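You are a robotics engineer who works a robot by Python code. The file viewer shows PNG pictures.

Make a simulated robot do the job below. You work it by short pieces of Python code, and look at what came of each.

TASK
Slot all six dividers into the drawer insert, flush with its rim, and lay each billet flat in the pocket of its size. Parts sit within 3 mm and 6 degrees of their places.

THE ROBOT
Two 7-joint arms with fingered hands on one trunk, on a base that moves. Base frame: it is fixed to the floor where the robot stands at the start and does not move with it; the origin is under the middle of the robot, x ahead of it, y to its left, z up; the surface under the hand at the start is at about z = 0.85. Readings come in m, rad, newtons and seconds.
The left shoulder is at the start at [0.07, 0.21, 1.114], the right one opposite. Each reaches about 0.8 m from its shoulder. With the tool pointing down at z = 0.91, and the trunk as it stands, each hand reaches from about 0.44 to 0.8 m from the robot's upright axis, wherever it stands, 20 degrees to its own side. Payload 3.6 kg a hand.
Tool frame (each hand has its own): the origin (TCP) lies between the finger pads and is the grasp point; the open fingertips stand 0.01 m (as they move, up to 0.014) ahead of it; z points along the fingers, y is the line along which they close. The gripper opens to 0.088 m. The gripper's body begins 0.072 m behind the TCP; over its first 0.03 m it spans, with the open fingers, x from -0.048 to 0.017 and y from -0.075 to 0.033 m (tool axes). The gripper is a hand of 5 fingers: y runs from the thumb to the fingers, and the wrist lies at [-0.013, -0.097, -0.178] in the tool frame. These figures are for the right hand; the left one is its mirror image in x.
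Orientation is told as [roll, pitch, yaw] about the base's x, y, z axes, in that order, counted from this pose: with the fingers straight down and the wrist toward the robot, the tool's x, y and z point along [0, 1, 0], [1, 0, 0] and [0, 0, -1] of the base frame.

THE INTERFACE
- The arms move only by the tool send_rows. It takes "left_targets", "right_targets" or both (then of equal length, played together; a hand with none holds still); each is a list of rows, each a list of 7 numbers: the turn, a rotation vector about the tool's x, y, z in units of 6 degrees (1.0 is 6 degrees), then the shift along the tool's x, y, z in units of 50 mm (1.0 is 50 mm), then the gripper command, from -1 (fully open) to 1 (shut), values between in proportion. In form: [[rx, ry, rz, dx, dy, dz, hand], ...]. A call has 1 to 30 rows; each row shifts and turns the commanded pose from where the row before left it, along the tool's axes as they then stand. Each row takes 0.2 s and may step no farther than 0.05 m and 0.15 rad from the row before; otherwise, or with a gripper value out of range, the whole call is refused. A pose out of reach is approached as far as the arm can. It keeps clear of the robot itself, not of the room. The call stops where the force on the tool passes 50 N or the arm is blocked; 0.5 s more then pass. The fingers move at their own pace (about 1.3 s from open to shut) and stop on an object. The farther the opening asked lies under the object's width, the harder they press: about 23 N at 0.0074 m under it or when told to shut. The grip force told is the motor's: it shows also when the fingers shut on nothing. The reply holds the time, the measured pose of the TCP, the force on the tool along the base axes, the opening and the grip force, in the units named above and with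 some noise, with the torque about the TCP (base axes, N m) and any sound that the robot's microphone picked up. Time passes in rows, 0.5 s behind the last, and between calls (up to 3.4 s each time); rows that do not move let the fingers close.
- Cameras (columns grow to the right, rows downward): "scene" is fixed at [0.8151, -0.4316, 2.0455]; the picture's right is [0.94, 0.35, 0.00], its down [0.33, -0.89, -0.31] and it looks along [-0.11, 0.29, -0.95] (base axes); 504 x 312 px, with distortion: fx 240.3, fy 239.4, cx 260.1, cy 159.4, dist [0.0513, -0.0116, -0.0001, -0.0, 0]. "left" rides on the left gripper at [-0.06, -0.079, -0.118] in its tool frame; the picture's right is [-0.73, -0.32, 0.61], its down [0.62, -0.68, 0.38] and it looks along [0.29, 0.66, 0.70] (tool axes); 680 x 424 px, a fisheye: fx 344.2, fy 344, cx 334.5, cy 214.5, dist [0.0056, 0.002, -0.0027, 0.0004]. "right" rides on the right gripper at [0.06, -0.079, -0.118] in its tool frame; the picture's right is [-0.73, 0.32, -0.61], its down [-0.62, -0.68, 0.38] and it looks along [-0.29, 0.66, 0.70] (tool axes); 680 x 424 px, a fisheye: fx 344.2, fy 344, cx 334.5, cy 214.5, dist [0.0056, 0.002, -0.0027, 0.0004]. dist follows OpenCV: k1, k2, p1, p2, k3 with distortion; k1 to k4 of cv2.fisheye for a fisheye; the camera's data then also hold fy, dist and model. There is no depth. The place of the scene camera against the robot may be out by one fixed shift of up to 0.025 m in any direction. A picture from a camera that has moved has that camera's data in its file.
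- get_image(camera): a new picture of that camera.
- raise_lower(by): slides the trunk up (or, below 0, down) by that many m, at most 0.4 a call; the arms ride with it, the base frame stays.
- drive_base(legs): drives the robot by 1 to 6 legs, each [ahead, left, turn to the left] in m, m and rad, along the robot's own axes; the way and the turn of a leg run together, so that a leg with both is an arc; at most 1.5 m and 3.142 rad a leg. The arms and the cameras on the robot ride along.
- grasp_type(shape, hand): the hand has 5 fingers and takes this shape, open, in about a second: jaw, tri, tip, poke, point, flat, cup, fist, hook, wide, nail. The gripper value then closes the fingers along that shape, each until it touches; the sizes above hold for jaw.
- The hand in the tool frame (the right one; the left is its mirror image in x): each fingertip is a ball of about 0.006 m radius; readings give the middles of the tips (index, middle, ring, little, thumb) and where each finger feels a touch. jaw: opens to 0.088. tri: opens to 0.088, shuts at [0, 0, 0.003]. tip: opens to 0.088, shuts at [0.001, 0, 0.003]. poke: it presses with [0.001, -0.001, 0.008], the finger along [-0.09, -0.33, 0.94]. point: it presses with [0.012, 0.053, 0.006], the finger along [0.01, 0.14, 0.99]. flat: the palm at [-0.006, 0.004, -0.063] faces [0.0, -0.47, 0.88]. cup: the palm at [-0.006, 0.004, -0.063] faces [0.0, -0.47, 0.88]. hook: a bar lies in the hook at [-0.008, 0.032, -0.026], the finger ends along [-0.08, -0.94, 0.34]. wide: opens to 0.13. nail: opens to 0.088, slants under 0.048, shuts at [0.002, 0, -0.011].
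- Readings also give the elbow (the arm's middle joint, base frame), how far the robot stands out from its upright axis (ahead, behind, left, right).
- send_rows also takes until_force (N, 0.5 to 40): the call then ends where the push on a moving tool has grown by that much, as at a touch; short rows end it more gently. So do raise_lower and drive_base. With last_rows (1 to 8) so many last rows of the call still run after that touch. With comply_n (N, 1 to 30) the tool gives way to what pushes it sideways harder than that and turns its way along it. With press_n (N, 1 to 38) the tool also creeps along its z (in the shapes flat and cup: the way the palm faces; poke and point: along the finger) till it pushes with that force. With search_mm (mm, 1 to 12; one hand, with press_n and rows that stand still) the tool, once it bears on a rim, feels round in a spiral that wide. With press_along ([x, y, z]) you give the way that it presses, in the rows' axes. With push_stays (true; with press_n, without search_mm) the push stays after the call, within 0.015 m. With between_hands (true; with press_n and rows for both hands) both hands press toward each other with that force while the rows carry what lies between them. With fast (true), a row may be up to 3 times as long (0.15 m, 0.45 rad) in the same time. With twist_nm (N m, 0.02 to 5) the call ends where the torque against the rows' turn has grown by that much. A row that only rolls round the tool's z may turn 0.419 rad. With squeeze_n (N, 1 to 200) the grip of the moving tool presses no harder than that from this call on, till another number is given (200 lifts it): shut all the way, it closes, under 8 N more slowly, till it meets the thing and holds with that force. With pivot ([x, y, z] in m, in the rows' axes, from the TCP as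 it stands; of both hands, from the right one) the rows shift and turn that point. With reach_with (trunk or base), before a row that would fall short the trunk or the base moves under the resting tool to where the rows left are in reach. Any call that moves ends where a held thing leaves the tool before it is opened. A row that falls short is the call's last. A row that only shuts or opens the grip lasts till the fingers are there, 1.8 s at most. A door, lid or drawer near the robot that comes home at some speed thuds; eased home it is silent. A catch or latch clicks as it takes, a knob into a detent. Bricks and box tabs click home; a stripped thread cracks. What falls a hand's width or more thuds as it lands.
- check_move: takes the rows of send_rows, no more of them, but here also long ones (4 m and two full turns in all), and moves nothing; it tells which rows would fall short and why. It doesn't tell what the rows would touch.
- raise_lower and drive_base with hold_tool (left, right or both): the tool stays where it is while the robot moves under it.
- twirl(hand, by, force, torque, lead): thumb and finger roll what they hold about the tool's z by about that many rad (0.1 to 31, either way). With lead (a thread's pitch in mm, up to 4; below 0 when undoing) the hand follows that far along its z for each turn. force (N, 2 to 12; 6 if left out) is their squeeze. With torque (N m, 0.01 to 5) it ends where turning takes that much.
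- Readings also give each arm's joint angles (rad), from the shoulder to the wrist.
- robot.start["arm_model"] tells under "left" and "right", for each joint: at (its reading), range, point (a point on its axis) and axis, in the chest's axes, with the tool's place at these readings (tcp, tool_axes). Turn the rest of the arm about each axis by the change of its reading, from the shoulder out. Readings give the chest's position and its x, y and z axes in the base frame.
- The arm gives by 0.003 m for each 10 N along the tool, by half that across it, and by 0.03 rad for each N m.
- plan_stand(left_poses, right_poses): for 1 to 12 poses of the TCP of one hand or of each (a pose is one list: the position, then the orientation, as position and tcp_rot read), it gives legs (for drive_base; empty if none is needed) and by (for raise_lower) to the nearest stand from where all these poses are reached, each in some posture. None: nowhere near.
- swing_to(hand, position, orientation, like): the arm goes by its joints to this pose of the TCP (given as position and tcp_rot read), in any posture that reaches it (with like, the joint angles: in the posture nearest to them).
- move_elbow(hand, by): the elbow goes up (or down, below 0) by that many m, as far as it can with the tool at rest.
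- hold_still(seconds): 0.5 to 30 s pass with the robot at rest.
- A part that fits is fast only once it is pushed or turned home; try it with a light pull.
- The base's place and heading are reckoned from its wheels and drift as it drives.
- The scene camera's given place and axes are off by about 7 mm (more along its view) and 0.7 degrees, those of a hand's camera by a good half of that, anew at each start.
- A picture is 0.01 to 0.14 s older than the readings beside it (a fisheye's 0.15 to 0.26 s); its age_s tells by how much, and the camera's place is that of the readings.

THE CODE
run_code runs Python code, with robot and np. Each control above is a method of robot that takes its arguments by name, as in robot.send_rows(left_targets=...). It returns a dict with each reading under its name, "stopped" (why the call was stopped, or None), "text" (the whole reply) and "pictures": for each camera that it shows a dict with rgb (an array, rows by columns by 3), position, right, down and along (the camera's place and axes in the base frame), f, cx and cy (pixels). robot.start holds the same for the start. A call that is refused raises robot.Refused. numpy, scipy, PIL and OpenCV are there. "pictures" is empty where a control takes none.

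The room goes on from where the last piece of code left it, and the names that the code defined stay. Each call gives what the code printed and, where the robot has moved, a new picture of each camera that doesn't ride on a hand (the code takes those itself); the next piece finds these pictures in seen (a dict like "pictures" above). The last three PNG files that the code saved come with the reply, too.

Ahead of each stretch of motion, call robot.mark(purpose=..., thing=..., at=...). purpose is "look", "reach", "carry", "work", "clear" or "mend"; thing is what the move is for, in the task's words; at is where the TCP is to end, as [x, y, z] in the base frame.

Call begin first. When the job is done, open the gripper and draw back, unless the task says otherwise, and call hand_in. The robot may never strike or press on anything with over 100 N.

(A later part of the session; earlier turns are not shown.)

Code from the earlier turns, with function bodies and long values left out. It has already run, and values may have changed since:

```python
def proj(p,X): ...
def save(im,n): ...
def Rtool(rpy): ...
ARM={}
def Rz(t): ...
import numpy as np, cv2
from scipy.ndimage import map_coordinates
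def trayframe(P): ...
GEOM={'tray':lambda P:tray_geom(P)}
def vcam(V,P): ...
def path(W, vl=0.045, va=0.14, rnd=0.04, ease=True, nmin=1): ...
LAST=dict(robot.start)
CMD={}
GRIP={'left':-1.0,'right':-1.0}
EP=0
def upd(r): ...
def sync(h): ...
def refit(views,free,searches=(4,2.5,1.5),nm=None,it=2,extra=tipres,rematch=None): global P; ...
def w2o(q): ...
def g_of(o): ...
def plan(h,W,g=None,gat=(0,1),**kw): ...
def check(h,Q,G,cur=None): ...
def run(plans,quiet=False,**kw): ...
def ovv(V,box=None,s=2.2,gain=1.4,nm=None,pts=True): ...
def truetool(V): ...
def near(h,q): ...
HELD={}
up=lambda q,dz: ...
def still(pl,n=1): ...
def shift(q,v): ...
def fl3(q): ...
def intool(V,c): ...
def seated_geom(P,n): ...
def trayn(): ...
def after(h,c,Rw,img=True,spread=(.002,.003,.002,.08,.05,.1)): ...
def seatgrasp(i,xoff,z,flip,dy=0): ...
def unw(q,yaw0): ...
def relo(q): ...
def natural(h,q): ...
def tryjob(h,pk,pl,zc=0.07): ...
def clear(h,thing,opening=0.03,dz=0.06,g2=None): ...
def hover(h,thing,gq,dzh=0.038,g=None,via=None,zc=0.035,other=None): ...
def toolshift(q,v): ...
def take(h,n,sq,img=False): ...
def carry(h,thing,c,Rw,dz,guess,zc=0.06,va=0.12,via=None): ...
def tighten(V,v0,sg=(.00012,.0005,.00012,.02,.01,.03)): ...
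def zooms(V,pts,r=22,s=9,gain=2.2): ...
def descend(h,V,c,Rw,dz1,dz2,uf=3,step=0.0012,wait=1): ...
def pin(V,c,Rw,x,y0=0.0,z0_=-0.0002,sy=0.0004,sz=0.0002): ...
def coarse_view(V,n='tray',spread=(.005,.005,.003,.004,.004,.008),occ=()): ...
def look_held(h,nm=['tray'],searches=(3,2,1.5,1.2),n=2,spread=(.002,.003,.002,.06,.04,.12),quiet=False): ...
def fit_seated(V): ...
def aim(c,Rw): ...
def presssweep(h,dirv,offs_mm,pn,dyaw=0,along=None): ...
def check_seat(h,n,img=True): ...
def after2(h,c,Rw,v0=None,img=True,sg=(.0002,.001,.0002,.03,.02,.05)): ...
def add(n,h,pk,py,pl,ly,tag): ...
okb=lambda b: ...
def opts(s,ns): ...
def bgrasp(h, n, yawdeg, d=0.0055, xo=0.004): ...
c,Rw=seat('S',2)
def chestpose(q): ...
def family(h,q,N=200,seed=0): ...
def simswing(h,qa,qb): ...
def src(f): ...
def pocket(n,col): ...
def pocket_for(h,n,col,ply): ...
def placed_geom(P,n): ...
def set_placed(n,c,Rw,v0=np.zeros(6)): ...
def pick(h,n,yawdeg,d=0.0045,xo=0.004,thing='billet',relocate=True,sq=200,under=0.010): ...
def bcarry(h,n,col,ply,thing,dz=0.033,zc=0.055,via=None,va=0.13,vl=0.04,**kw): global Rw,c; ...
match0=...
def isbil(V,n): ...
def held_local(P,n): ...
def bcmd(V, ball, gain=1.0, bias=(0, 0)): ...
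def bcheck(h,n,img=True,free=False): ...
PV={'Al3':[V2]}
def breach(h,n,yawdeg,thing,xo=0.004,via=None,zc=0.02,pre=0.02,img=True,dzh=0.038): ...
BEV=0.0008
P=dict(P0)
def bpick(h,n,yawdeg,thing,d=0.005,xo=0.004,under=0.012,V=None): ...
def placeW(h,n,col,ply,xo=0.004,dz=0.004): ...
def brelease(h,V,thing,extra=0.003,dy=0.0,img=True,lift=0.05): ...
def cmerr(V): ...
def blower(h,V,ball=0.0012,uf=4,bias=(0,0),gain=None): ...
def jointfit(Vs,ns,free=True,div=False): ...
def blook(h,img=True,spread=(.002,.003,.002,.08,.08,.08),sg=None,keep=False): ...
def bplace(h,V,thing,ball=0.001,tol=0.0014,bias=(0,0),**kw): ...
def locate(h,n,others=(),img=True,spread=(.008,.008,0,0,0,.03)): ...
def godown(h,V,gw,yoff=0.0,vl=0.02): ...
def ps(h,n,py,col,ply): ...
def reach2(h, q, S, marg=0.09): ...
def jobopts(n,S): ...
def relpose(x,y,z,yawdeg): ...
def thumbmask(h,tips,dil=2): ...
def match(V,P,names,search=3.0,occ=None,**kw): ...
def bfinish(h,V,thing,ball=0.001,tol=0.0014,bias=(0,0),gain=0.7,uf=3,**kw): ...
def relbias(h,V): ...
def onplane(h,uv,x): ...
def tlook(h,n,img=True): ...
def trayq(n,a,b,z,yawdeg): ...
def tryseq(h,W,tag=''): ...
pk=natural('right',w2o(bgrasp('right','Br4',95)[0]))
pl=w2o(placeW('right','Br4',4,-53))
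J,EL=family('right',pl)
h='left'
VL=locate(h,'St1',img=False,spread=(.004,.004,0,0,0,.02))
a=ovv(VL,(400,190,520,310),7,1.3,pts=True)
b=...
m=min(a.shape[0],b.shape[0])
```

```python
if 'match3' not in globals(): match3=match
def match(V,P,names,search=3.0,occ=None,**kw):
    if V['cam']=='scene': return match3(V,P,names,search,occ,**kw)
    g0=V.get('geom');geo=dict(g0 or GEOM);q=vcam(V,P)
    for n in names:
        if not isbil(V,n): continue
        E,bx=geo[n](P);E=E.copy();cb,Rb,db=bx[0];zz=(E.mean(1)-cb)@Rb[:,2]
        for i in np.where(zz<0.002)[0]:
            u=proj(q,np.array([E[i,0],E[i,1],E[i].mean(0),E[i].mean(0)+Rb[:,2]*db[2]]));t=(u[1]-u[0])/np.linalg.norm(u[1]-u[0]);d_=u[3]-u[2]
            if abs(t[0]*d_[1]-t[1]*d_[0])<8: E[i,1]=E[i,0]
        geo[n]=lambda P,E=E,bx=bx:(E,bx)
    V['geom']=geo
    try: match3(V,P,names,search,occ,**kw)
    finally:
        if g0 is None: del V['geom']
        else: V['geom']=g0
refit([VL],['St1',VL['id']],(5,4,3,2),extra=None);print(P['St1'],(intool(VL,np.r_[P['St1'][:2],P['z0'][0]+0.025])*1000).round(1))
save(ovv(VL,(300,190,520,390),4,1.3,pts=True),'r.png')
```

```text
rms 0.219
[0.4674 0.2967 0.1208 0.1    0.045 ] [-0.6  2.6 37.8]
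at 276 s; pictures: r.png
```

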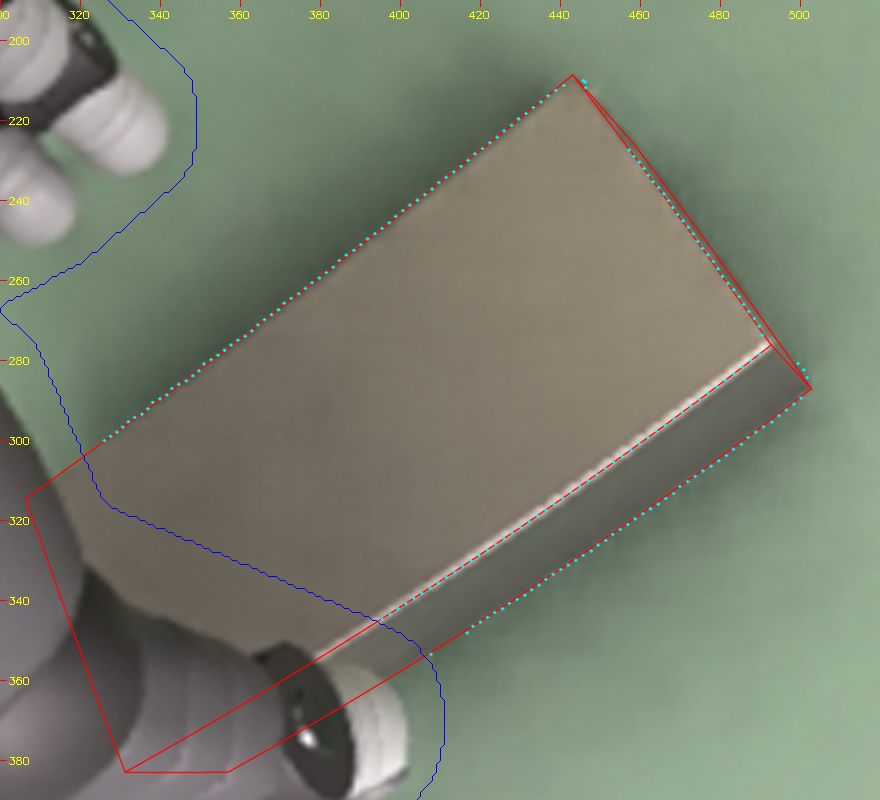

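```python
def match1(V,P,names,search=3.0,occ=None,**kw):
    match0(V,P,names,search,occ,**kw)
    if V['cam']=='scene': return
    geo=V.get('geom',GEOM);q=vcam(V,P)
    for n,M in V['m'].items():
        if not isbil(V,n): continue
        E,bx=geo[n](P);cb,Rb,db=bx[0];cc=cb+Rb@[0,0,db[2]/2]
        uv=M[:,2:4].copy();nr=M[:,4:6];tg=np.c_[nr[:,1],-nr[:,0]];ss=np.arange(-6,6.01,0.25)
        pts=uv[:,None,None]+ss[None,:,None,None]*nr[:,None,None]+np.array([-2,-1,0,1,2.])[None,None,:,None]*tg[:,None,None]
        pr=sum(wc*map_coordinates(V['spl'][ch],[pts[...,1].ravel(),pts[...,0].ravel()],order=3,prefilter=False,mode='nearest') for ch,wc in enumerate([.3,.55,.15])).reshape(pts.shape[:3]).mean(2)
        g=pr[:,6:]-pr[:,:-6];sg=ss[3:-3];i0=np.argmin(np.abs(sg))
        for i in np.unique(M[:,0]).astype(int):
            K=np.where(M[:,0]==i)[0];p=Rb.T@(E[i].mean(0)-cc)/(db/2);ax=np.where(np.abs(p)>0.5)[0];N=[np.sign(p[a])*Rb[:,a] for a in ax]
            X=E[i,0]+(E[i,1]-E[i,0])*M[K,1:2];u0=proj(q,X);o=np.array([((proj(q,X-BEV*nn)-u0)*nr[K]).sum(1) for nn in N])
            dv_=q['position']-E[i].mean(0);cs=[dv_@nn/np.linalg.norm(dv_) for nn in N];so=-np.sign(((proj(q,X-0.004*(N[0]+N[1]))-u0)*nr[K]).sum(1))
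            for m_,k in enumerate(K):
                s=np.sign(g[k,i0]);m=(sg*s>1.0)&(sg*s<4.3);j=np.where(m)[0][np.argmax(-s*g[k,m])]
                ridge=-s*g[k,j]>max(5,0.3*abs(g[k,i0])) and abs(sg[j])<4.2;wd=abs(o[0,m_]-o[1,m_])
                if min(cs)>0:
                    if ridge: sh=sg[j]/2-o[:,m_].mean()
                    elif min(cs)<0.2: sh=-0.75*o[int(np.argmin(cs)),m_];M[k,6]*=0.6
                    else:
                        e=(uv[k]-u0[m_])@nr[k];sh=-o[np.argmin(np.abs(o[:,m_]-e)),m_];M[k,6]*=0.25
                else:
                    sh=-(o[:,m_]*so[m_]).max()*so[m_]
                    if ridge and wd>0.8 and sg[j]*so[m_]>0: sh+=sg[j]
                M[k,2:4]+=nr[k]*sh
refit([VL],['St1',VL['id']],(4,3,2),extra=None);print(P['St1'],(intool(VL,np.r_[P['St1'][:2],P['z0'][0]+0.025])*1000).round(1))
ok=bpick(h,'St1',-83,'steel billet',d=0.0055,xo=0.0015,under=0.024,V=VL);print(ok)
V=look_held(h,[],spread=(.001,.002,.001,.02,.02,.03));save(ovv(V,(280,140,540,400),3.4,1.4,pts=True),'r.png')
```

```text
rms 0.196
[0.4668 0.2966 0.1209 0.1    0.045 ] [-1.2  2.6 37.8]
t=277.7 stop: None | pos [0.4733, 0.292, 0.8736] rot [-0.006, -0.002, -1.461] F [-0.3, 0.2, 0.3] M [0.01, 0.02, 0.02] open 0.0649 grip 0.1
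    left joints allow a turn about the tool's z of : [0.524, -0.873]
    meas-cmd mm/mrad [ 0.9  1.5  2.3 -3.7  5.  -2.5]
rms 0.215
in tool [ 1.3 -0.3 23.7]
t=279.2 stop: None | pos [0.4734, 0.2922, 0.8736] rot [-0.006, -0.002, -1.461] F [-0.3, 0.7, 0.7] M [-0.03, 0.02, -0.04] open 0.0339 grip 23.1
    left_mean force : [0.29, 0.06, 0.24]
    left_touch : [[-0.0049, 0.022, 0.0037], [0.009, 0.0219, 0.0042], [0.0223, 0.0222, 0.0003], None, [0.0001, -0.0227, 0.0029]]
    right_mean force : [0.24, -0.07, -0.02]
    left joints allow a turn about the tool's z of : [0.524, -0.873]
    meas-cmd mm/mrad [ 1.   1.7  2.3 -3.7  5.  -2.5]
rms 0.362
held [ 1.3 -1.2 22.4  4.6  0.5 -8. ] true-cmd [ 2.2  0.3  2.  -1.7  3.6 -4.3]
False
rms 0.426
held [  1.6  -0.9  22.7  -0.1   7.1 -11.4] true-cmd [ 2.2  0.3  2.  -1.7  3.6 -4.3]
at 279 s; pictures: scene, r.png
```

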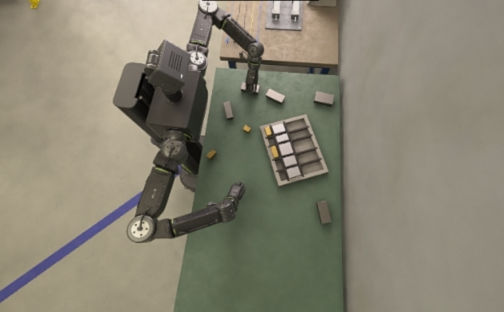

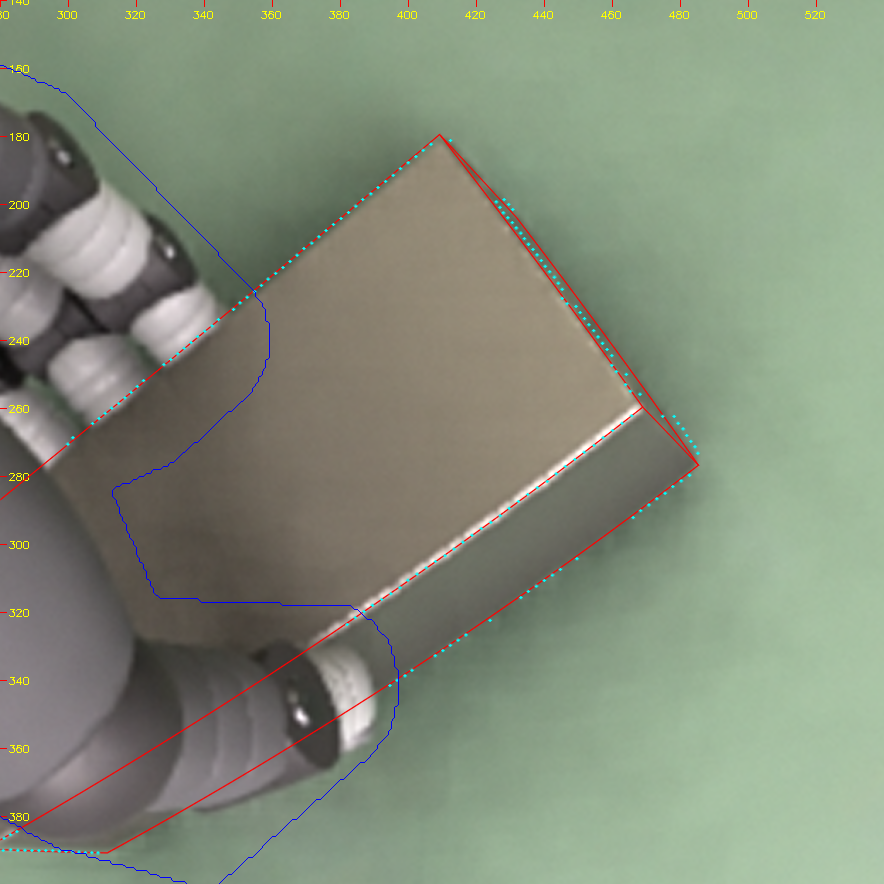

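```python
HELD[h]['v'][:3]=[0.0013,-0.0007,0.0230]
r=bcarry(h,'St1',0,-53,'steel billet',dz=0.038,zc=0.06,vl=0.035)
if r: V=blook(h)
```

```text
14 every row is in reach
t=283.0 stop: None | pos [0.7881, 0.1615, 0.916] rot [-0.01, 0.002, -0.953] F [0.3, 0.9, -8.4] M [0.0, 0.01, 0.01] open 0.0325 grip 22.9
    left_touch : [[-0.0056, 0.0226, 0.0032], [0.0095, 0.0219, 0.0019], [0.0228, 0.0221, 0.0003], None, [-0.0002, -0.0237, 0.003]]
    left joints allow a turn about the tool's z of : [0.698, -2.618]
    meas-cmd mm/mrad [ 1.3 -1.   0.  -4.5  8.6 -5.3]
rms 0.349
held [  2.   -1.2  23.7   6.5  27.2 -26.7] true-cmd [ 2.7 -1.  -1.3 -2.3  8.2 -8.8] npts 194
rel mm [ 2.23 -1.72 36.  ] rot mrad [  8.  -19.5   9.9] worst corner xy [2.46 2.21] corner z [34.8 35.2 36.8 37.2] balls over rim [34.4 34.6 38.  47.9 34.9]
at 283 s; pictures: scene, r.png
```

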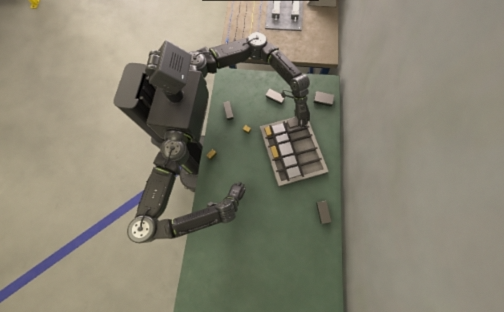

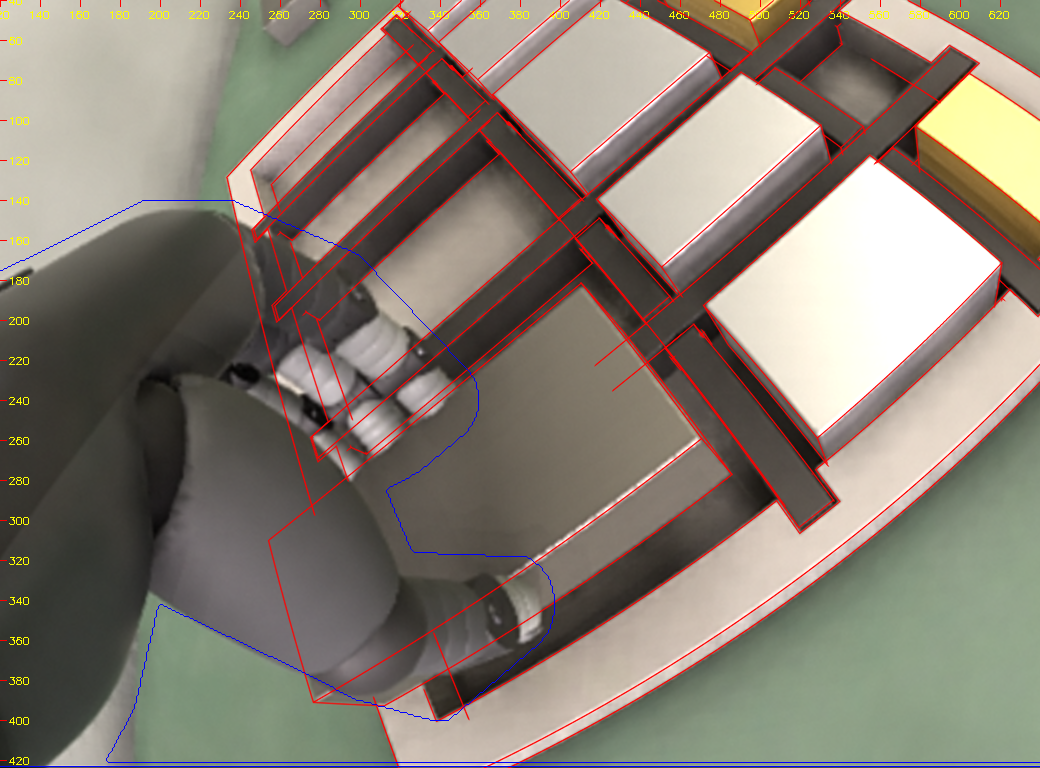

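```python
def resid(V):
    for n_,M in V['m'].items():
        q=vcam(V,P);E=V.get('geom',GEOM)[n_](P)[0];A=E[M[:,0].astype(int)];X=A[:,0]+(A[:,1]-A[:,0])*M[:,1:2];res=((proj(q,X)-M[:,2:4])*M[:,4:6]).sum(1);print(n_,len(M),np.sqrt((res**2).mean()).round(2),np.median(np.abs(res)).round(2),end=' | ')
    print()
resid(V);jointfit([V,PV['Al3'][0]],['Al1','Al5','Al3','Br1','Br5'],free=False,div=True);V=blook(h,img=False);resid(V)
save(ovv(V,(260,160,520,400),3.8,1.5,nm=['held'],pts=True),'r.png')
```

```text
tray 569 0.33 0.18 | sL1 67 0.7 0.72 | sL2 183 0.75 0.75 | sSC 143 0.44 0.32 | sSB 12 0.78 0.71 | sSD 146 0.4 0.15 | sSA 107 0.27 0.21 | sAl3 132 0.73 0.23 | sAl5 147 0.68 0.27 | sAl4 66 0.8 0.19 | sAl2 84 0.57 0.2 | sAl1 207 0.52 0.32 | sBr1 120 0.52 0.46 | sBr5 94 0.58 0.3 | held 194 0.98 0.15 | 
rms 0.205
sAl1 [ 1.6  0.1  0.4 -1.  -0.3  6.8] [207, 172]
sAl5 [ 0.3 -1.2  0.6 -2.8  0.7  6.8] [147, 103]
sAl3 [ 0.2 -0.8  0.4 -0.   0.2 -5.2] [133, 139]
sBr1 [-2.6 -0.7  0.1  0.9  0.   3.1] [107, 110]
sBr5 [ -0.1  -2.    0.1  -0.   -0.  -16.1] [96, 108]
sL1 [  0.   -0.6  -0.3 -23.4   4.    0.7] [153, 322]
sL2 [-0.1  0.3 -0.  -7.4  1.4  0.1] [166, 118]
sSC [ 0.2 -0.4  0.1  3.9 -0.3  1.2] [135, 165]
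sSB [-0.2 -0.7 -0.  -4.4  2.1 -0.2] [59, 157]
sSD [-0.1 -0.6 -0.1 -7.4  0.3  0.4] [149, 20]
sSA [-0.1  0.7  0.1 -4.  -0.7  0.1] [110, 38]
rms 0.208
held [  2.   -1.2  23.8   6.3  27.9 -27.3] true-cmd [ 2.6 -1.1 -0.9 -0.9  9.5 -8.3] npts 194
rel mm [ 2.11 -1.69 36.38] rot mrad [  9.1 -21.6  10.9] worst corner xy [2.37 2.23] corner z [35.1 35.5 37.3 37.7] balls over rim [34.7 35.  38.4 48.4 35.3]
tray 540 0.32 0.17 | sL1 154 0.33 0.17 | sL2 166 0.38 0.22 | sSC 135 0.27 0.17 | sSB 60 0.24 0.12 | sSD 146 0.31 0.13 | sSA 107 0.25 0.14 | sAl3 133 0.76 0.16 | sAl5 146 0.54 0.19 | sAl4 60 0.76 0.17 | sAl2 86 0.54 0.2 | sAl1 207 0.52 0.16 | sBr1 106 0.44 0.31 | sBr5 91 0.5 0.2 | held 194 0.94 0.17 |
at 283 s; pictures: r.png
```

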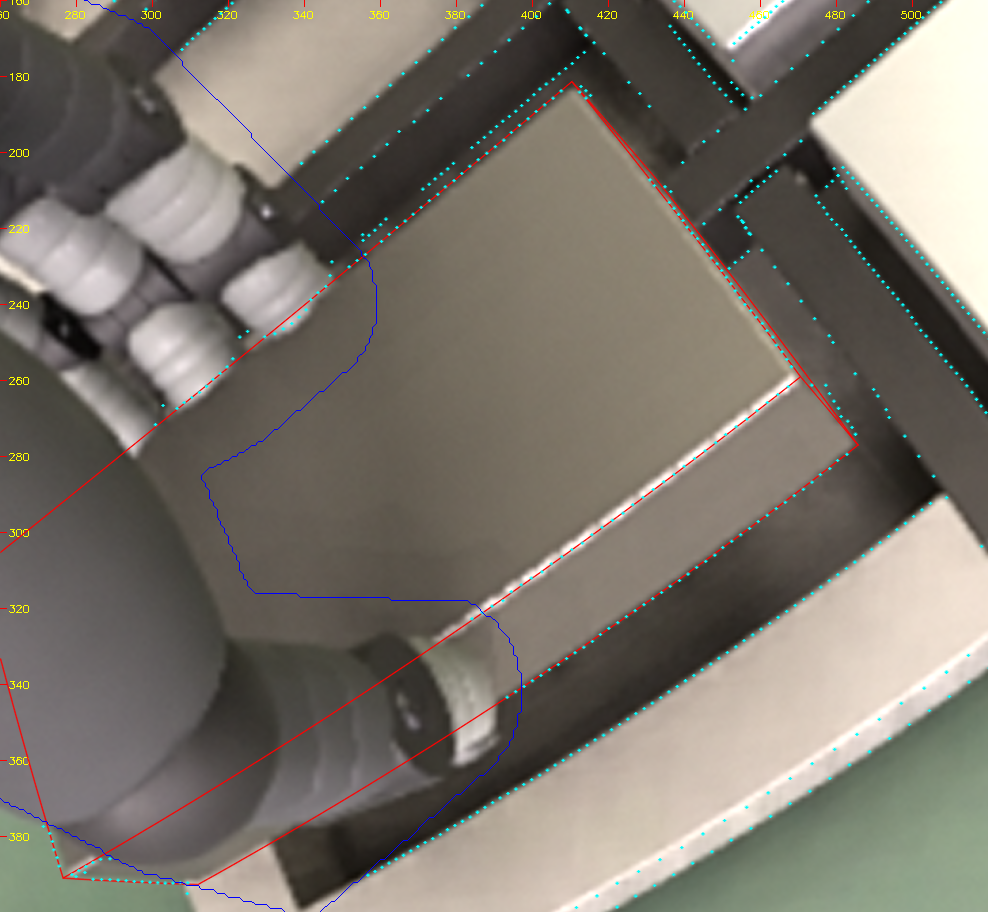

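```python
def brelease(h,V,thing,extra=0.001,img=True,lift=0.05):
    n=HELD[h]['n'];w=abs(HELD[h]['Rn'][1,0])*P[n][3]+abs(HELD[h]['Rn'][1,1])*P[n][4]
    q=CMD[h].copy();g1=g_of(w+extra)
    robot.mark(purpose='clear',thing=thing,at=fl3(up(q,lift)))
    Q=np.array([q,q,q,up(q,0.005),up(q,0.014),up(q,lift*0.7),up(q,lift),up(q,lift)]);G=np.full(len(Q),g1)
    r=run({h:(Q,G)});HELD.pop(h)
    d,rv=V['rel'];set_placed(n,c,Rw,[d[0],d[1],0,0,0,rv[2]])
    V2=bcheck(h,n,img);PV.setdefault(n,[]).append(V2);print('a,b',(trayframe(P)[1].T@Rw@P['s'+n][:3]*1000).round(1));return V2
def ybias(V,mm): return np.array(mm/1000*(Rw.T@Rtool(truetool(V)[3:])[:,1])[:2])
bias=ybias(V,0.3)
V=bplace(h,V,'steel billet',ball=0.0006,bias=bias,extra=0.002)
```

```text
t=284.9 stop: None | pos [0.7852, 0.1624, 0.8816] rot [-0.002, 0.002, -0.964] F [-0.5, 0.9, -9.0] M [-0.01, 0.01, 0.01] open 0.0326 grip 22.7
    left_touch : [[-0.0053, 0.0218, 0.0042], [0.0094, 0.0221, 0.0027], [0.0228, 0.0223, 0.0], None, [0.0014, -0.0226, 0.003]]
    left joints allow a turn about the tool's z of : [0.873, -2.618]
    meas-cmd mm/mrad [ 0.3 -0.1 -0.3  3.5  8.6 -8.1]
rms 0.259
held [ 1.9 -1.4 23.7  1.1 31.5 -3.5] true-cmd [ 1.9 -0.6  2.1  4.7  7.7 -9.4] npts 149
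rel mm [0.43 0.32 5.32] rot mrad [  1.8 -30.8 -22.1] worst corner xy [0.97 1.43] corner z [3.7 3.8 6.8 6.9] balls over rim [ 3.6  4.   7.4 17.5  4.9]
t=287.7 stop: None | pos [0.7851, 0.1631, 0.9338] rot [0.0, 0.002, -0.964] F [0.9, 0.6, -0.3] M [-0.01, 0.01, -0.02] open 0.0478 grip 0.0
    left joints allow a turn about the tool's z of : [0.698, -2.618]
    meas-cmd mm/mrad [ 0.2  0.6  1.9  5.5  8.6 -8.1]
rms 0.221
rms 0.218
sSt1 [  0.1   1.2   0.1  -0.8  -0.6 -25.3] npts 125 tips [[-0.0061, 0.03, 0.0041], [0.0095, 0.0299, 0.0047], [0.0228, 0.0301, 0.0002], [0.0356, 0.0306, -0.0111], [-0.0003, -0.0313, 0.0013]]
a,b [-1.2  0.1  0.1]
at 288 s; pictures: scene, r.png, l.png
```

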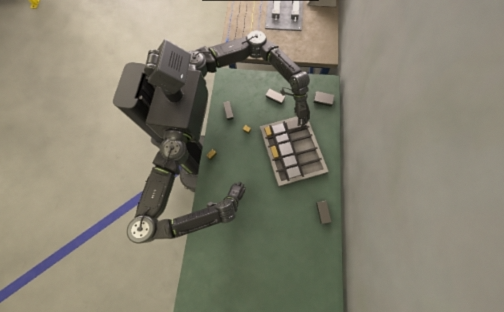

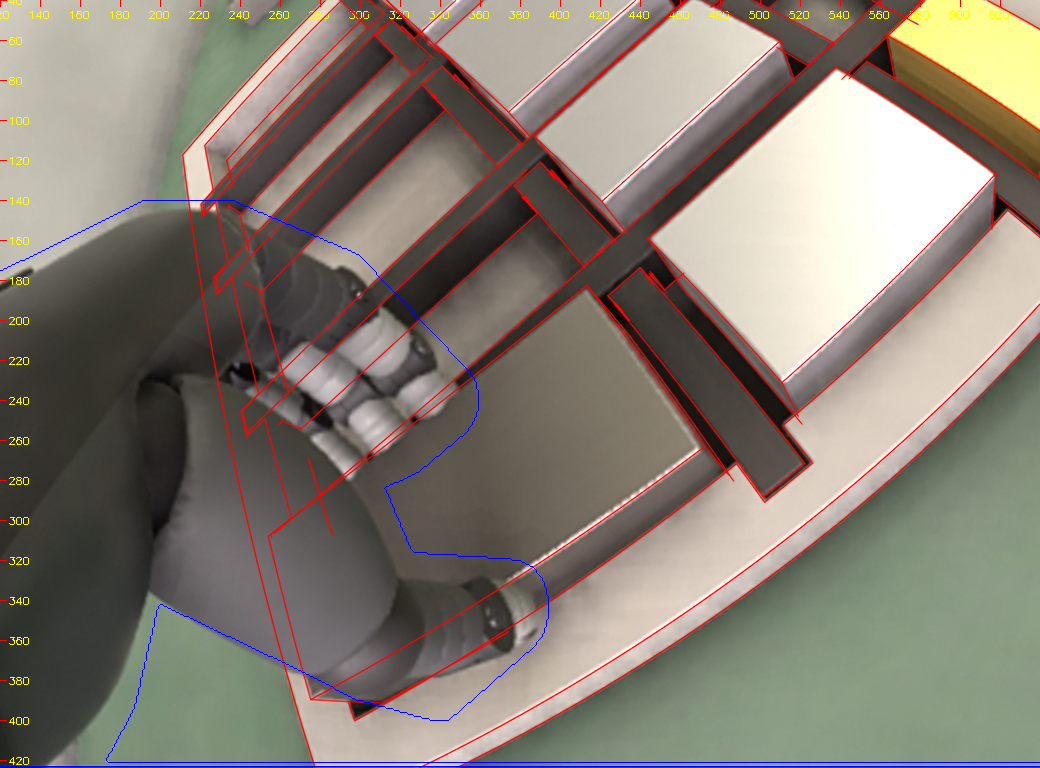

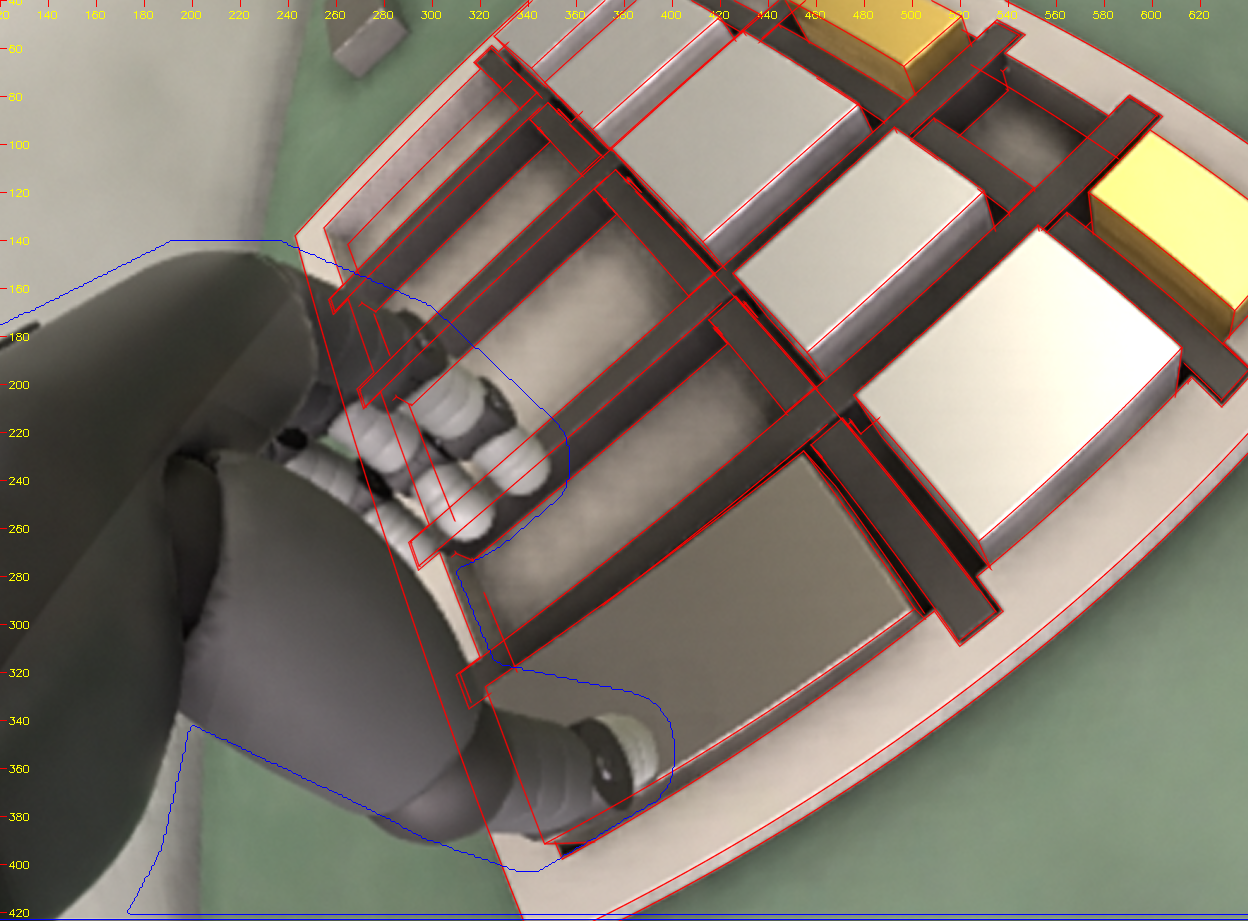

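```python
h='left'
tg=near(h,w2o(trayq('Br1',-0.001,-0.0043,0.025+0.022,-53)))
robot.mark(purpose='mend',thing='brass billet',at=fl3(up(tg,-0.021)))
mid=tg.copy();mid[2]=CMD[h][2]-0.005
pr=still(plan(h,[mid,tg],g_of(0.055),(0,0.3),vl=0.035,rnd=0.03));print(check(h,*pr))
r=run({h:pr})
V=tlook(h,'Br1',img=False)
Rt=trayframe(P)[1];Ro=Rz(-P['ep%d'%EP][2])@Rt
dv=np.r_[0.7*(np.array([-0.0005,-0.0043])-V['tc'][:2]),0.001-V['ball'].min()];print(dv*1000)
r=run({h:still(plan(h,[shift(CMD[h],Ro@(dv*[1,1,0.3])),shift(CMD[h],Ro@dv)],vl=0.005,rnd=0.003))},until_force=3)
V=tlook(h,'Br1')
```

```text
every row is in reach
t=289.8 stop: None | pos [0.6605, 0.0705, 0.903] rot [0.004, 0.008, -0.948] F [-0.2, 0.5, 0.1] M [0.02, 0.02, -0.01] open 0.054 grip 0.1
    left joints allow a turn about the tool's z of : [1.92, -3.142]
    meas-cmd mm/mrad [ 2.  -0.1  1.   4.   8.  -8.2]
rms 0.274
rms 0.254
sBr1 [-2.5 -0.4  0.  -0.8 -1.  -0.9] npts 87 tips [[-0.0041, 0.0331, 0.0035], [0.0099, 0.033, 0.0032], [0.0227, 0.0332, -0.0003], [0.0367, 0.0346, -0.0104], [-0.0005, -0.0339, 0.0018]]
billet a,b [-2.5 -0.4] tcp [-0.2 -3.1 48. ] yaw -53.7 tips a,b [[32.8, -7.6], [32.9, 6.4], [33.3, 19.2], [35.0, 33.1], [-34.1, -3.2]] balls [22.3 22.6 26.2 36.3 24.4] true-cmd [  1.4   0.1   1.    4.    6.7 -13. ]
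[ -0.2167  -0.8376 -21.2658]
t=291.5 stop: None | pos [0.6582, 0.071, 0.8823] rot [0.002, 0.008, -0.948] F [0.0, 0.8, 0.4] M [-0.03, -0.03, 0.0] open 0.054 grip 0.1
    left_touch : [None, [0.0065, 0.0337, 0.01], None, None, None]
    left joints allow a turn about the tool's z of : [2.269, -3.142]
    meas-cmd mm/mrad [ 0.5  0.7  1.6  2.   8.  -8.2]
rms 0.263
rms 0.242
sBr1 [-2.2 -0.5  0.1 -0.6 -1.1 -0.7] npts 68 tips [[-0.0041, 0.0331, 0.0035], [0.0099, 0.033, 0.0032], [0.0227, 0.0332, -0.0003], [0.0367, 0.0346, -0.0104], [-0.0005, -0.0339, 0.0018]]
billet a,b [-2.2 -0.5] tcp [-0.4 -4.3 27.3] yaw -53.7 tips a,b [[32.6, -8.8], [32.7, 5.2], [33.1, 18.0], [34.8, 31.9], [-34.3, -4.3]] balls [ 1.6  2.   5.5 15.7  3.8] true-cmd [  1.2  -0.2   1.6   4.6   6.9 -12.7]
at 291 s; pictures: scene, l.png
```

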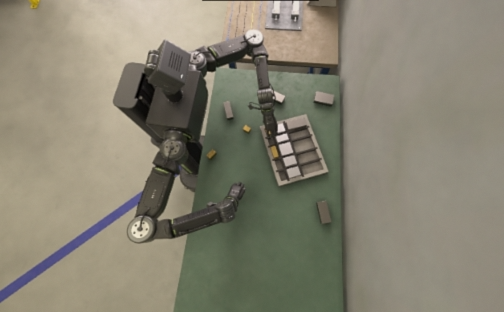

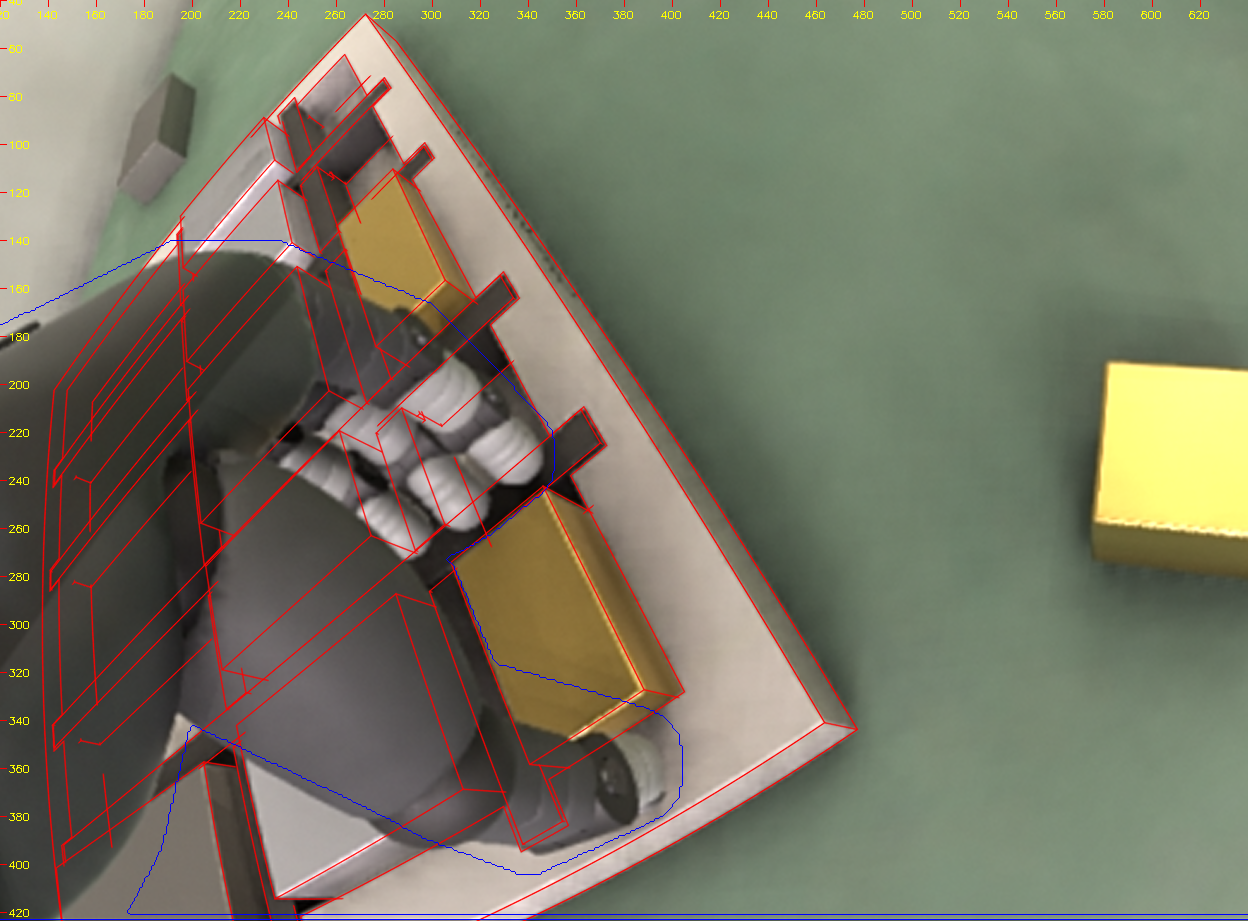

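```python
tg=shift(CMD[h],Ro@[0.0008,0,0.0003]);robot.mark(purpose='mend',thing='brass billet',at=fl3(tg))
r=run({h:(np.array([tg]*3),np.full(3,g_of(0.043)))})
P['sBr1'][0]=-0.0005*np.sign(-P['sBr1'][0])
V=tlook(h,'Br1',img=False)
if np.linalg.norm(V['off'][:2])<0.0016:
    q=CMD[h].copy();robot.mark(purpose='clear',thing='brass billet',at=fl3(up(q,0.05)))
    r=run({h:(np.array([up(q,0.003),up(q,0.012),up(q,0.033),up(q,0.05),up(q,0.05)]),np.array([GRIP[h]]*5))})
    V=tlook(h,'Br1');jointfit([V],['Br1','Al1'],free=False);PV['Br1']=[V]
```

```text
t=292.9 stop: None | pos [0.6583, 0.0698, 0.8804] rot [0.002, 0.008, -0.948] F [0.6, -0.6, -0.8] M [0.01, -0.02, -0.01] open 0.0442 grip 0.1
    left_mean force : [0.29, -0.07, -0.36]
    left_touch : [[-0.0056, 0.0234, 0.0031], None, None, None, None]
    right_mean force : [-0.15, 0.0, 0.13]
    left joints allow a turn about the tool's z of : [2.094, -3.142]
    meas-cmd mm/mrad [ 0.1  0.1 -0.6  2.   8.  -8.2]
rms 0.27
rms 0.253
sBr1 [ 0.5 -0.6  0.  -0.4 -0.6 18.9] npts 47 tips [[-0.004, 0.0279, 0.0036], [0.0087, 0.0286, 0.0029], [0.0227, 0.0282, 0.0003], [0.0359, 0.0299, -0.0097], [0.0004, -0.0291, 0.003]]
billet a,b [ 0.5 -0.6] tcp [ 0.7 -4.7 26.9] yaw -53.7 tips a,b [[28.5, -9.1], [29.4, 3.6], [29.2, 17.6], [31.1, 30.7], [-28.4, -3.9]] balls [ 1.1  1.9  4.5 14.6  2.1] true-cmd [  1.   -0.6   0.9   4.8   6.1 -13.1]
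t=294.3 stop: None | pos [0.6598, 0.0706, 0.9324] rot [0.004, 0.008, -0.948] F [0.0, 0.9, 0.1] M [0.01, 0.0, 0.02] open 0.0429 grip 0.0
    left joints allow a turn about the tool's z of : [1.745, -2.967]
    meas-cmd mm/mrad [ 1.6  0.9  1.4  4.   8.  -8.2]
rms 0.255
rms 0.243
sBr1 [ 0.  -0.6  0.1 -0.2 -1.2 12.4] npts 93 tips [[-0.0053, 0.0272, 0.0038], [0.0086, 0.0279, 0.0032], [0.0227, 0.0282, 0.0003], [0.0359, 0.0299, -0.0097], [0.0001, -0.0283, 0.0017]]
billet a,b [ 0.  -0.6] tcp [ 0.3 -4.2 74.7] yaw -53.6 tips a,b [[27.4, -9.8], [28.3, 4.1], [28.8, 18.1], [30.7, 31.3], [-28.0, -3.8]] balls [48.7 49.4 52.3 62.4 51.2] true-cmd [  1.2  -0.1  -1.4   5.3   6.1 -11.6]
rms 0.242
sBr1 [ 0.  -0.6  0.2 -0.3 -1.1 12. ] [94]
sAl1 [ 1.3  0.3  0.1  0.2  0.2 10.5] [50]
at 294 s; pictures: scene, l.png
```

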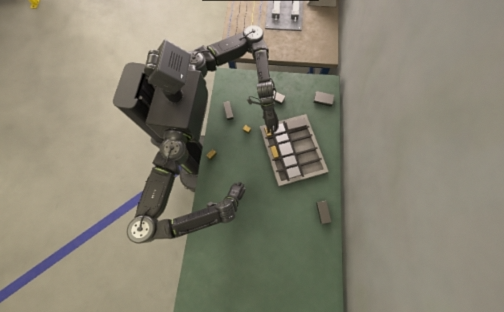

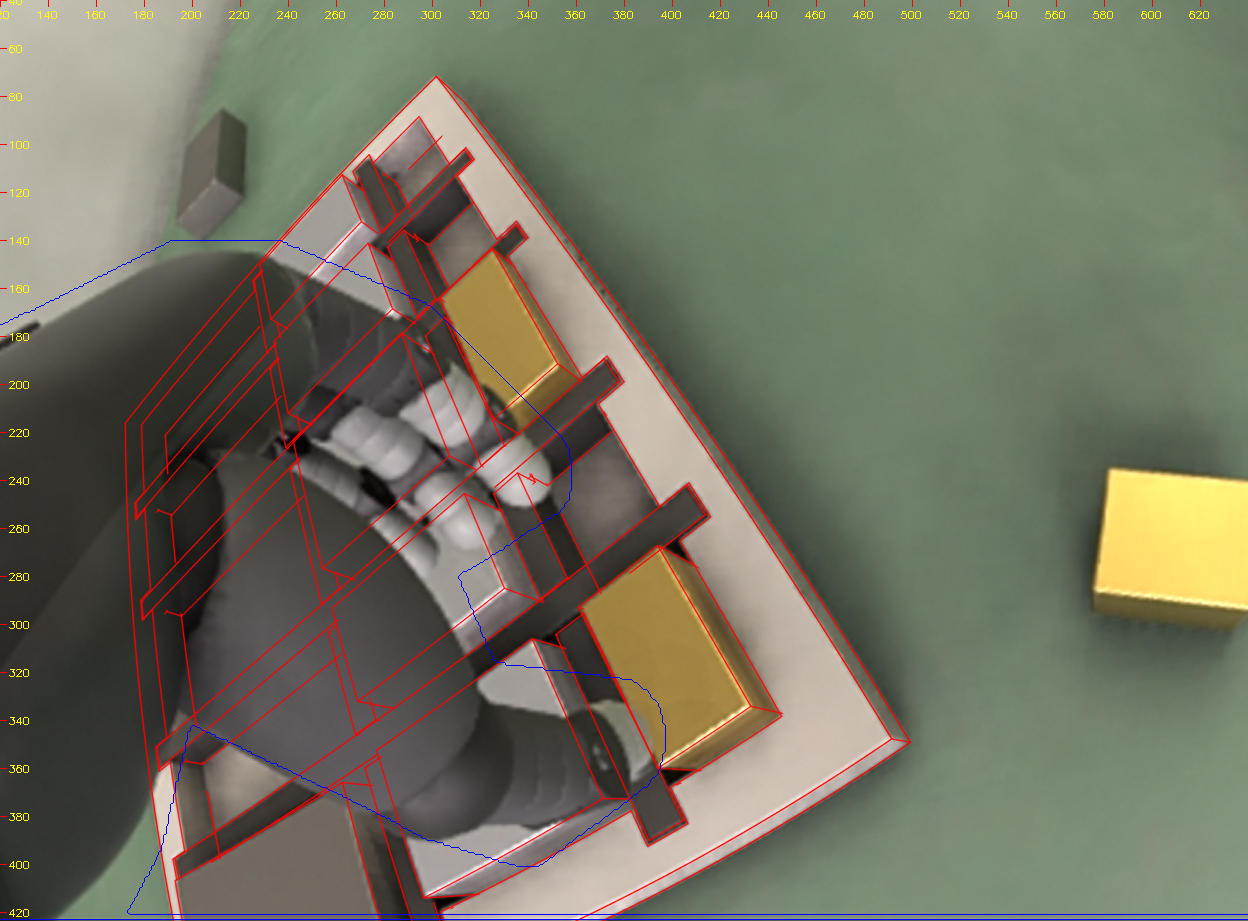

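```python
def job(h,n,py,col,ply,via1=[],via2=[]):
    pk=natural(h,w2o(bgrasp(h,n,py)[0]));pl=natural(h,w2o(placeW(h,n,col,ply)));print(n,relo(pk),relo(pl))
    tryseq(h,via1+[up(pk,0.06),pk,up(pk,0.06)]+via2+[up(pl,0.05),pl])
job('left','Br2',-100,1,-143);job('left','St4',-145,1,-53);job('left','Br3',-109,3,-53)
print(LAST['left_joint angles'],{k:LAST[k] for k in LAST if 'stands' in k or 'out' in k})
S=np.array([[.221,-.122,13.9,dz] for dz in np.arange(0,0.25,0.03)])
for n in ['Br2','St4','Br3','Br4','St2']:
    for k_,m in jobopts(n,S).items(): print(n,str(k_).ljust(22),''.join('X' if x else '.' for x in m))
```

```text
Br2 [np.float64(0.311), np.float64(0.041), -114] [np.float64(0.45), np.float64(-0.013), -157]
 7 every row is in reach
St4 [np.float64(0.197), np.float64(0.143), -159] [np.float64(0.59), np.float64(0.043), -67]
 13 left hand would fall short: row 6 (row 6: joint 4 at its end (1 is at the shoulder); short by 0.022 m and 0.105 rad; another posture of the arm reaches the last pose; with reach_with the robot looks for a place from which the rows are in reach)
Br3 [np.float64(0.149), np.float64(-0.122), -123] [np.float64(0.499), np.float64(-0.139), -67]
 9 left hand would fall short: row 4 (row 4: the arm would meet the robot's body; short by 0.017 m and 0.035 rad; another posture of the arm reaches the last pose; with reach_with the robot looks for a place from which the rows are in reach)
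[1.477, 0.777, -1.478, 2.136, 1.398, -1.002, 0.215] {'stands out': [0.484, 0.267, 0.468, 0.58], "left joints allow a turn about the tool's z of": [1.745, -2.967], "right joints allow a turn about the tool's z of": [0.698, -0.349]}
Br2 ('l', -10, -53, 1)     ......XXX
Br2 ('l', 170, -53, 1)     XXXXXXXXX
Br2 ('l', -100, 37, 1)     XXXXXXXXX
Br2 ('l', -100, -143, 1)   ..XXXXXX.
Br2 ('r', 80, 37, 1)       XXXXXXXXX
Br2 ('r', 170, 127, 1)     XXXXXXXXX
St4 ('l', -145, -53, 1)    ....XXXXX
Br3 ('l', -109, -53, 0)    XXXXXXXX.
Br3 ('l', -109, -53, 3)    XXXXXXXX.
Br3 ('r', 161, 37, 0)      .......XX
Br3 ('r', 161, 37, 3)      .......XX
Br3 ('r', 161, 37, 4)      .......XX
Br4 ('r', 5, 37, 0)        ......XXX
Br4 ('r', 5, 37, 3)        ......XXX
Br4 ('r', 5, 37, 4)        ......XXX
Br4 ('r', 95, -53, 3)      XXXXXXXXX
Br4 ('r', 95, -53, 4)      XXXXXXXXX
Br4 ('r', 95, 127, 0)      XXXXXXXXX
Br4 ('r', 95, 127, 3)      XXXXXXXXX
Br4 ('r', 95, 127, 4)      XXXXXXXXX
Br4 ('r', -175, 37, 0)     ......XXX
Br4 ('r', -175, 37, 3)     ......XXX
Br4 ('r', -175, 37, 4)     ......XXX
St2 ('l', 82, -53, 0)      .......XX
St2 ('l', -98, -53, 0)     XXXXXXXXX
St2 ('l', -98, -53, 3)     X........
at 294 s; pictures: scene
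```

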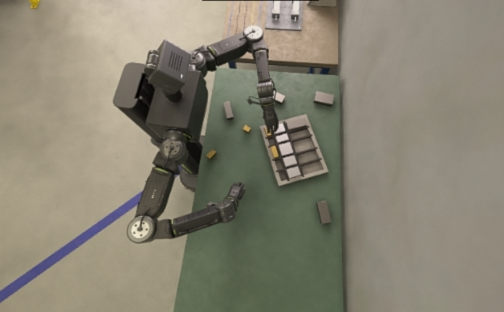

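```python
robot.mark(purpose='reach',thing='brass billet',at=fl3(w2o(bgrasp('left','Br2',-100)[0])))
r=upd(robot.raise_lower(by=0.14,hold_tool='both'));print(r['stopped'],r['clock'],r['chest position'],r['left_position'],CMD['left'],r['right_position'],CMD['right'],r['robot x, y, heading'])
sync('left');sync('right')
for h_ in CMD: CMD[h_][3:5]=CMD[h_][3:5]
job('left','Br2',-100,1,-143);job('left','St4',-145,1,-53);job('left','Br3',-109,3,-53);job('right','Br4',95,4,-53)
print(LAST['left_joint angles'],LAST['right_joint angles'])
```

```text
None 296.9 [0.2528, -0.0585, 1.2539] [0.6595, 0.069, 0.9313] [ 0.6582  0.0697  0.931   0.      0.     -0.9398] [0.6286, -0.2997, 0.9103] [ 0.6302 -0.2992  0.9116  0.      0.      1.6339] [0.2518, -0.0587, 0.228]
Br2 [np.float64(0.311), np.float64(0.041), -114] [np.float64(0.45), np.float64(-0.013), -157]
 7 every row is in reach
St4 [np.float64(0.197), np.float64(0.143), -159] [np.float64(0.59), np.float64(0.043), -67]
 12 every row is in reach
Br3 [np.float64(0.149), np.float64(-0.122), -123] [np.float64(0.499), np.float64(-0.139), -67]
 9 every row is in reach
Br4 [np.float64(0.314), np.float64(-0.319), 81] [np.float64(0.531), np.float64(-0.192), -67]
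 11 every row is in reach
[1.225, 0.742, -1.649, 2.014, 1.079, -0.775, 0.199] [1.333, 1.611, -1.929, 2.066, 2.004, -0.75, -1.346]
at 297 s; pictures: scene
```

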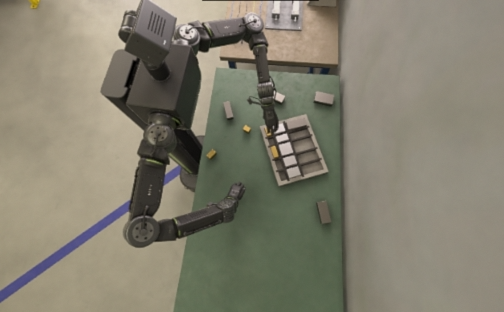

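```python
h='left';VL=breach(h,'Br2',-100,'brass billet',xo=-0.001,zc=0.015)
```

```text
9 every row is in reach
t=299.7 stop: None | pos [0.5508, 0.0502, 0.9129] rot [-0.004, 0.0, -1.754] F [1.0, -0.7, -0.7] M [-0.02, 0.02, 0.03] open 0.0443 grip 0.2
    left joints allow a turn about the tool's z of : [3.316, -1.396]
    meas-cmd mm/mrad [ 0.1 -0.4  1.3 -4.   0.   9.5]
rms 0.333
Br2 moved [ 1.  -1.1 -5.3] [ 0.5456  0.0567 -0.1822  0.034   0.025 ] true-cmd [-0.8 -1.   1.2 -0.7 -2.5  8.8] npts 131
npts 131 top in tool [ 0.8 -0.3 38.2]
at 300 s; pictures: scene, r.png
```

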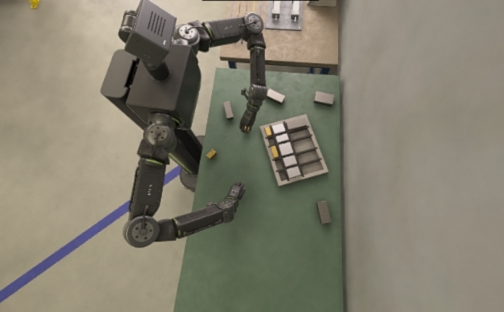

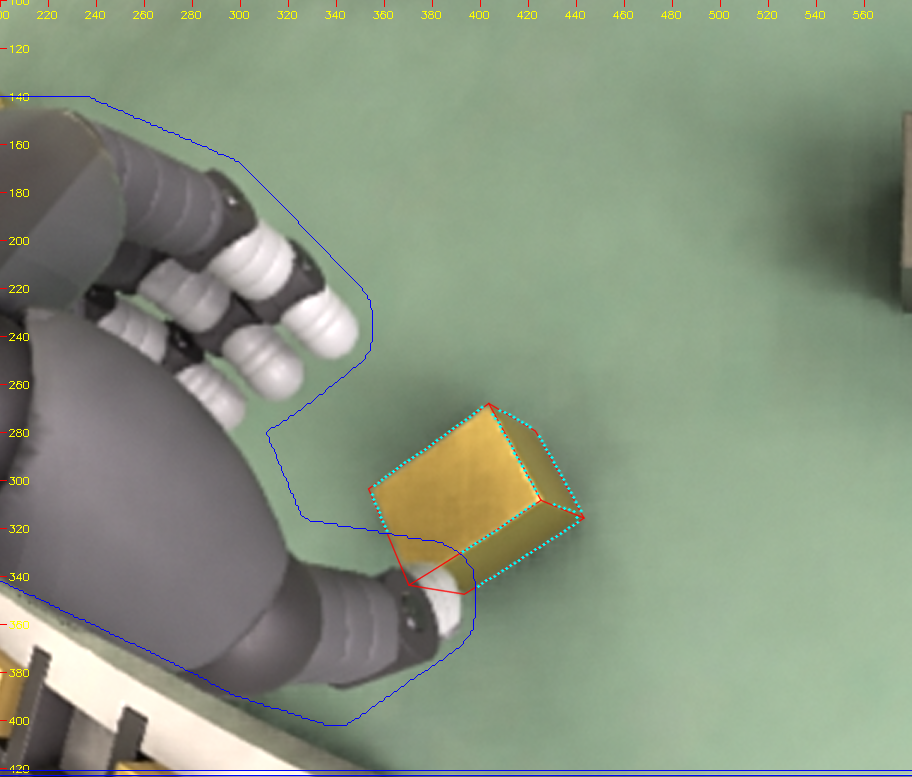

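```python
ok=bpick(h,'Br2',-100,'brass billet',d=0.0047,xo=-0.001,V=VL);print(ok)
if ok:
    r=bcarry(h,'Br2',1,-143,'brass billet',dz=0.036,zc=0.055)
    if r: V=blook(h)
```

```text
t=300.9 stop: None | pos [0.5518, 0.0507, 0.8735] rot [-0.001, 0.003, -1.77] F [-0.1, -0.8, -0.2] M [-0.01, -0.01, 0.03] open 0.0443 grip 0.0
    left joints allow a turn about the tool's z of : [3.316, -1.571]
    meas-cmd mm/mrad [-0.7  0.5  0.7 -1.7  0.5  7.7]
rms 0.24
in tool [-1.8 -0.1 24. ]
t=302.4 stop: None | pos [0.5519, 0.0506, 0.8736] rot [-0.001, 0.001, -1.77] F [0.6, -0.1, 0.9] M [-0.04, 0.01, 0.01] open 0.0167 grip 16.7
    left_mean force : [0.15, 0.09, 0.06]
    left_touch : [[-0.0056, 0.0128, 0.004], [0.0091, 0.0133, 0.0031], None, None, [0.0, -0.0123, 0.0012]]
    right_mean force : [0.1, 0.16, 0.02]
    left joints allow a turn about the tool's z of : [3.316, -1.571]
    meas-cmd mm/mrad [-0.6  0.4  0.8 -1.7 -1.5  7.7]
rms 0.275
held [ -2.1   0.1  22.8  11.1 -14.9  15.3] true-cmd [-0.7 -0.3  0.7  0.8  1.4  6.9]
True
10 every row is in reach
t=305.0 stop: None | pos [0.697, 0.0271, 0.9157] rot [0.004, 0.005, -2.485] F [0.5, 0.6, -2.1] M [-0.03, -0.02, -0.01] open 0.0178 grip 15.9
    left_touch : [[-0.0053, 0.0117, 0.0042], [0.009, 0.0123, 0.0027], None, None, [0.0006, -0.0129, 0.0019]]
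    left joints allow a turn about the tool's z of : [0.524, -1.222]
    meas-cmd mm/mrad [ 0.6  0.9  0.7  0.3  1.7 10.2]
rms 0.317
held [ -1.5  -1.   23.4  24.5  15.1 -22. ] true-cmd [ 0.4  0.8  1.1 -0.2 -8.8  6.2] npts 131
rel mm [-0.25  1.65 37.7 ] rot mrad [ 19.1 -18.4  43.6] worst corner xy [0.81 2.41] corner z [37.1 37.6 37.8 38.2] balls over rim [35.4 37.1 39.5 49.4 37. ]
at 305 s; pictures: scene, r.png
```

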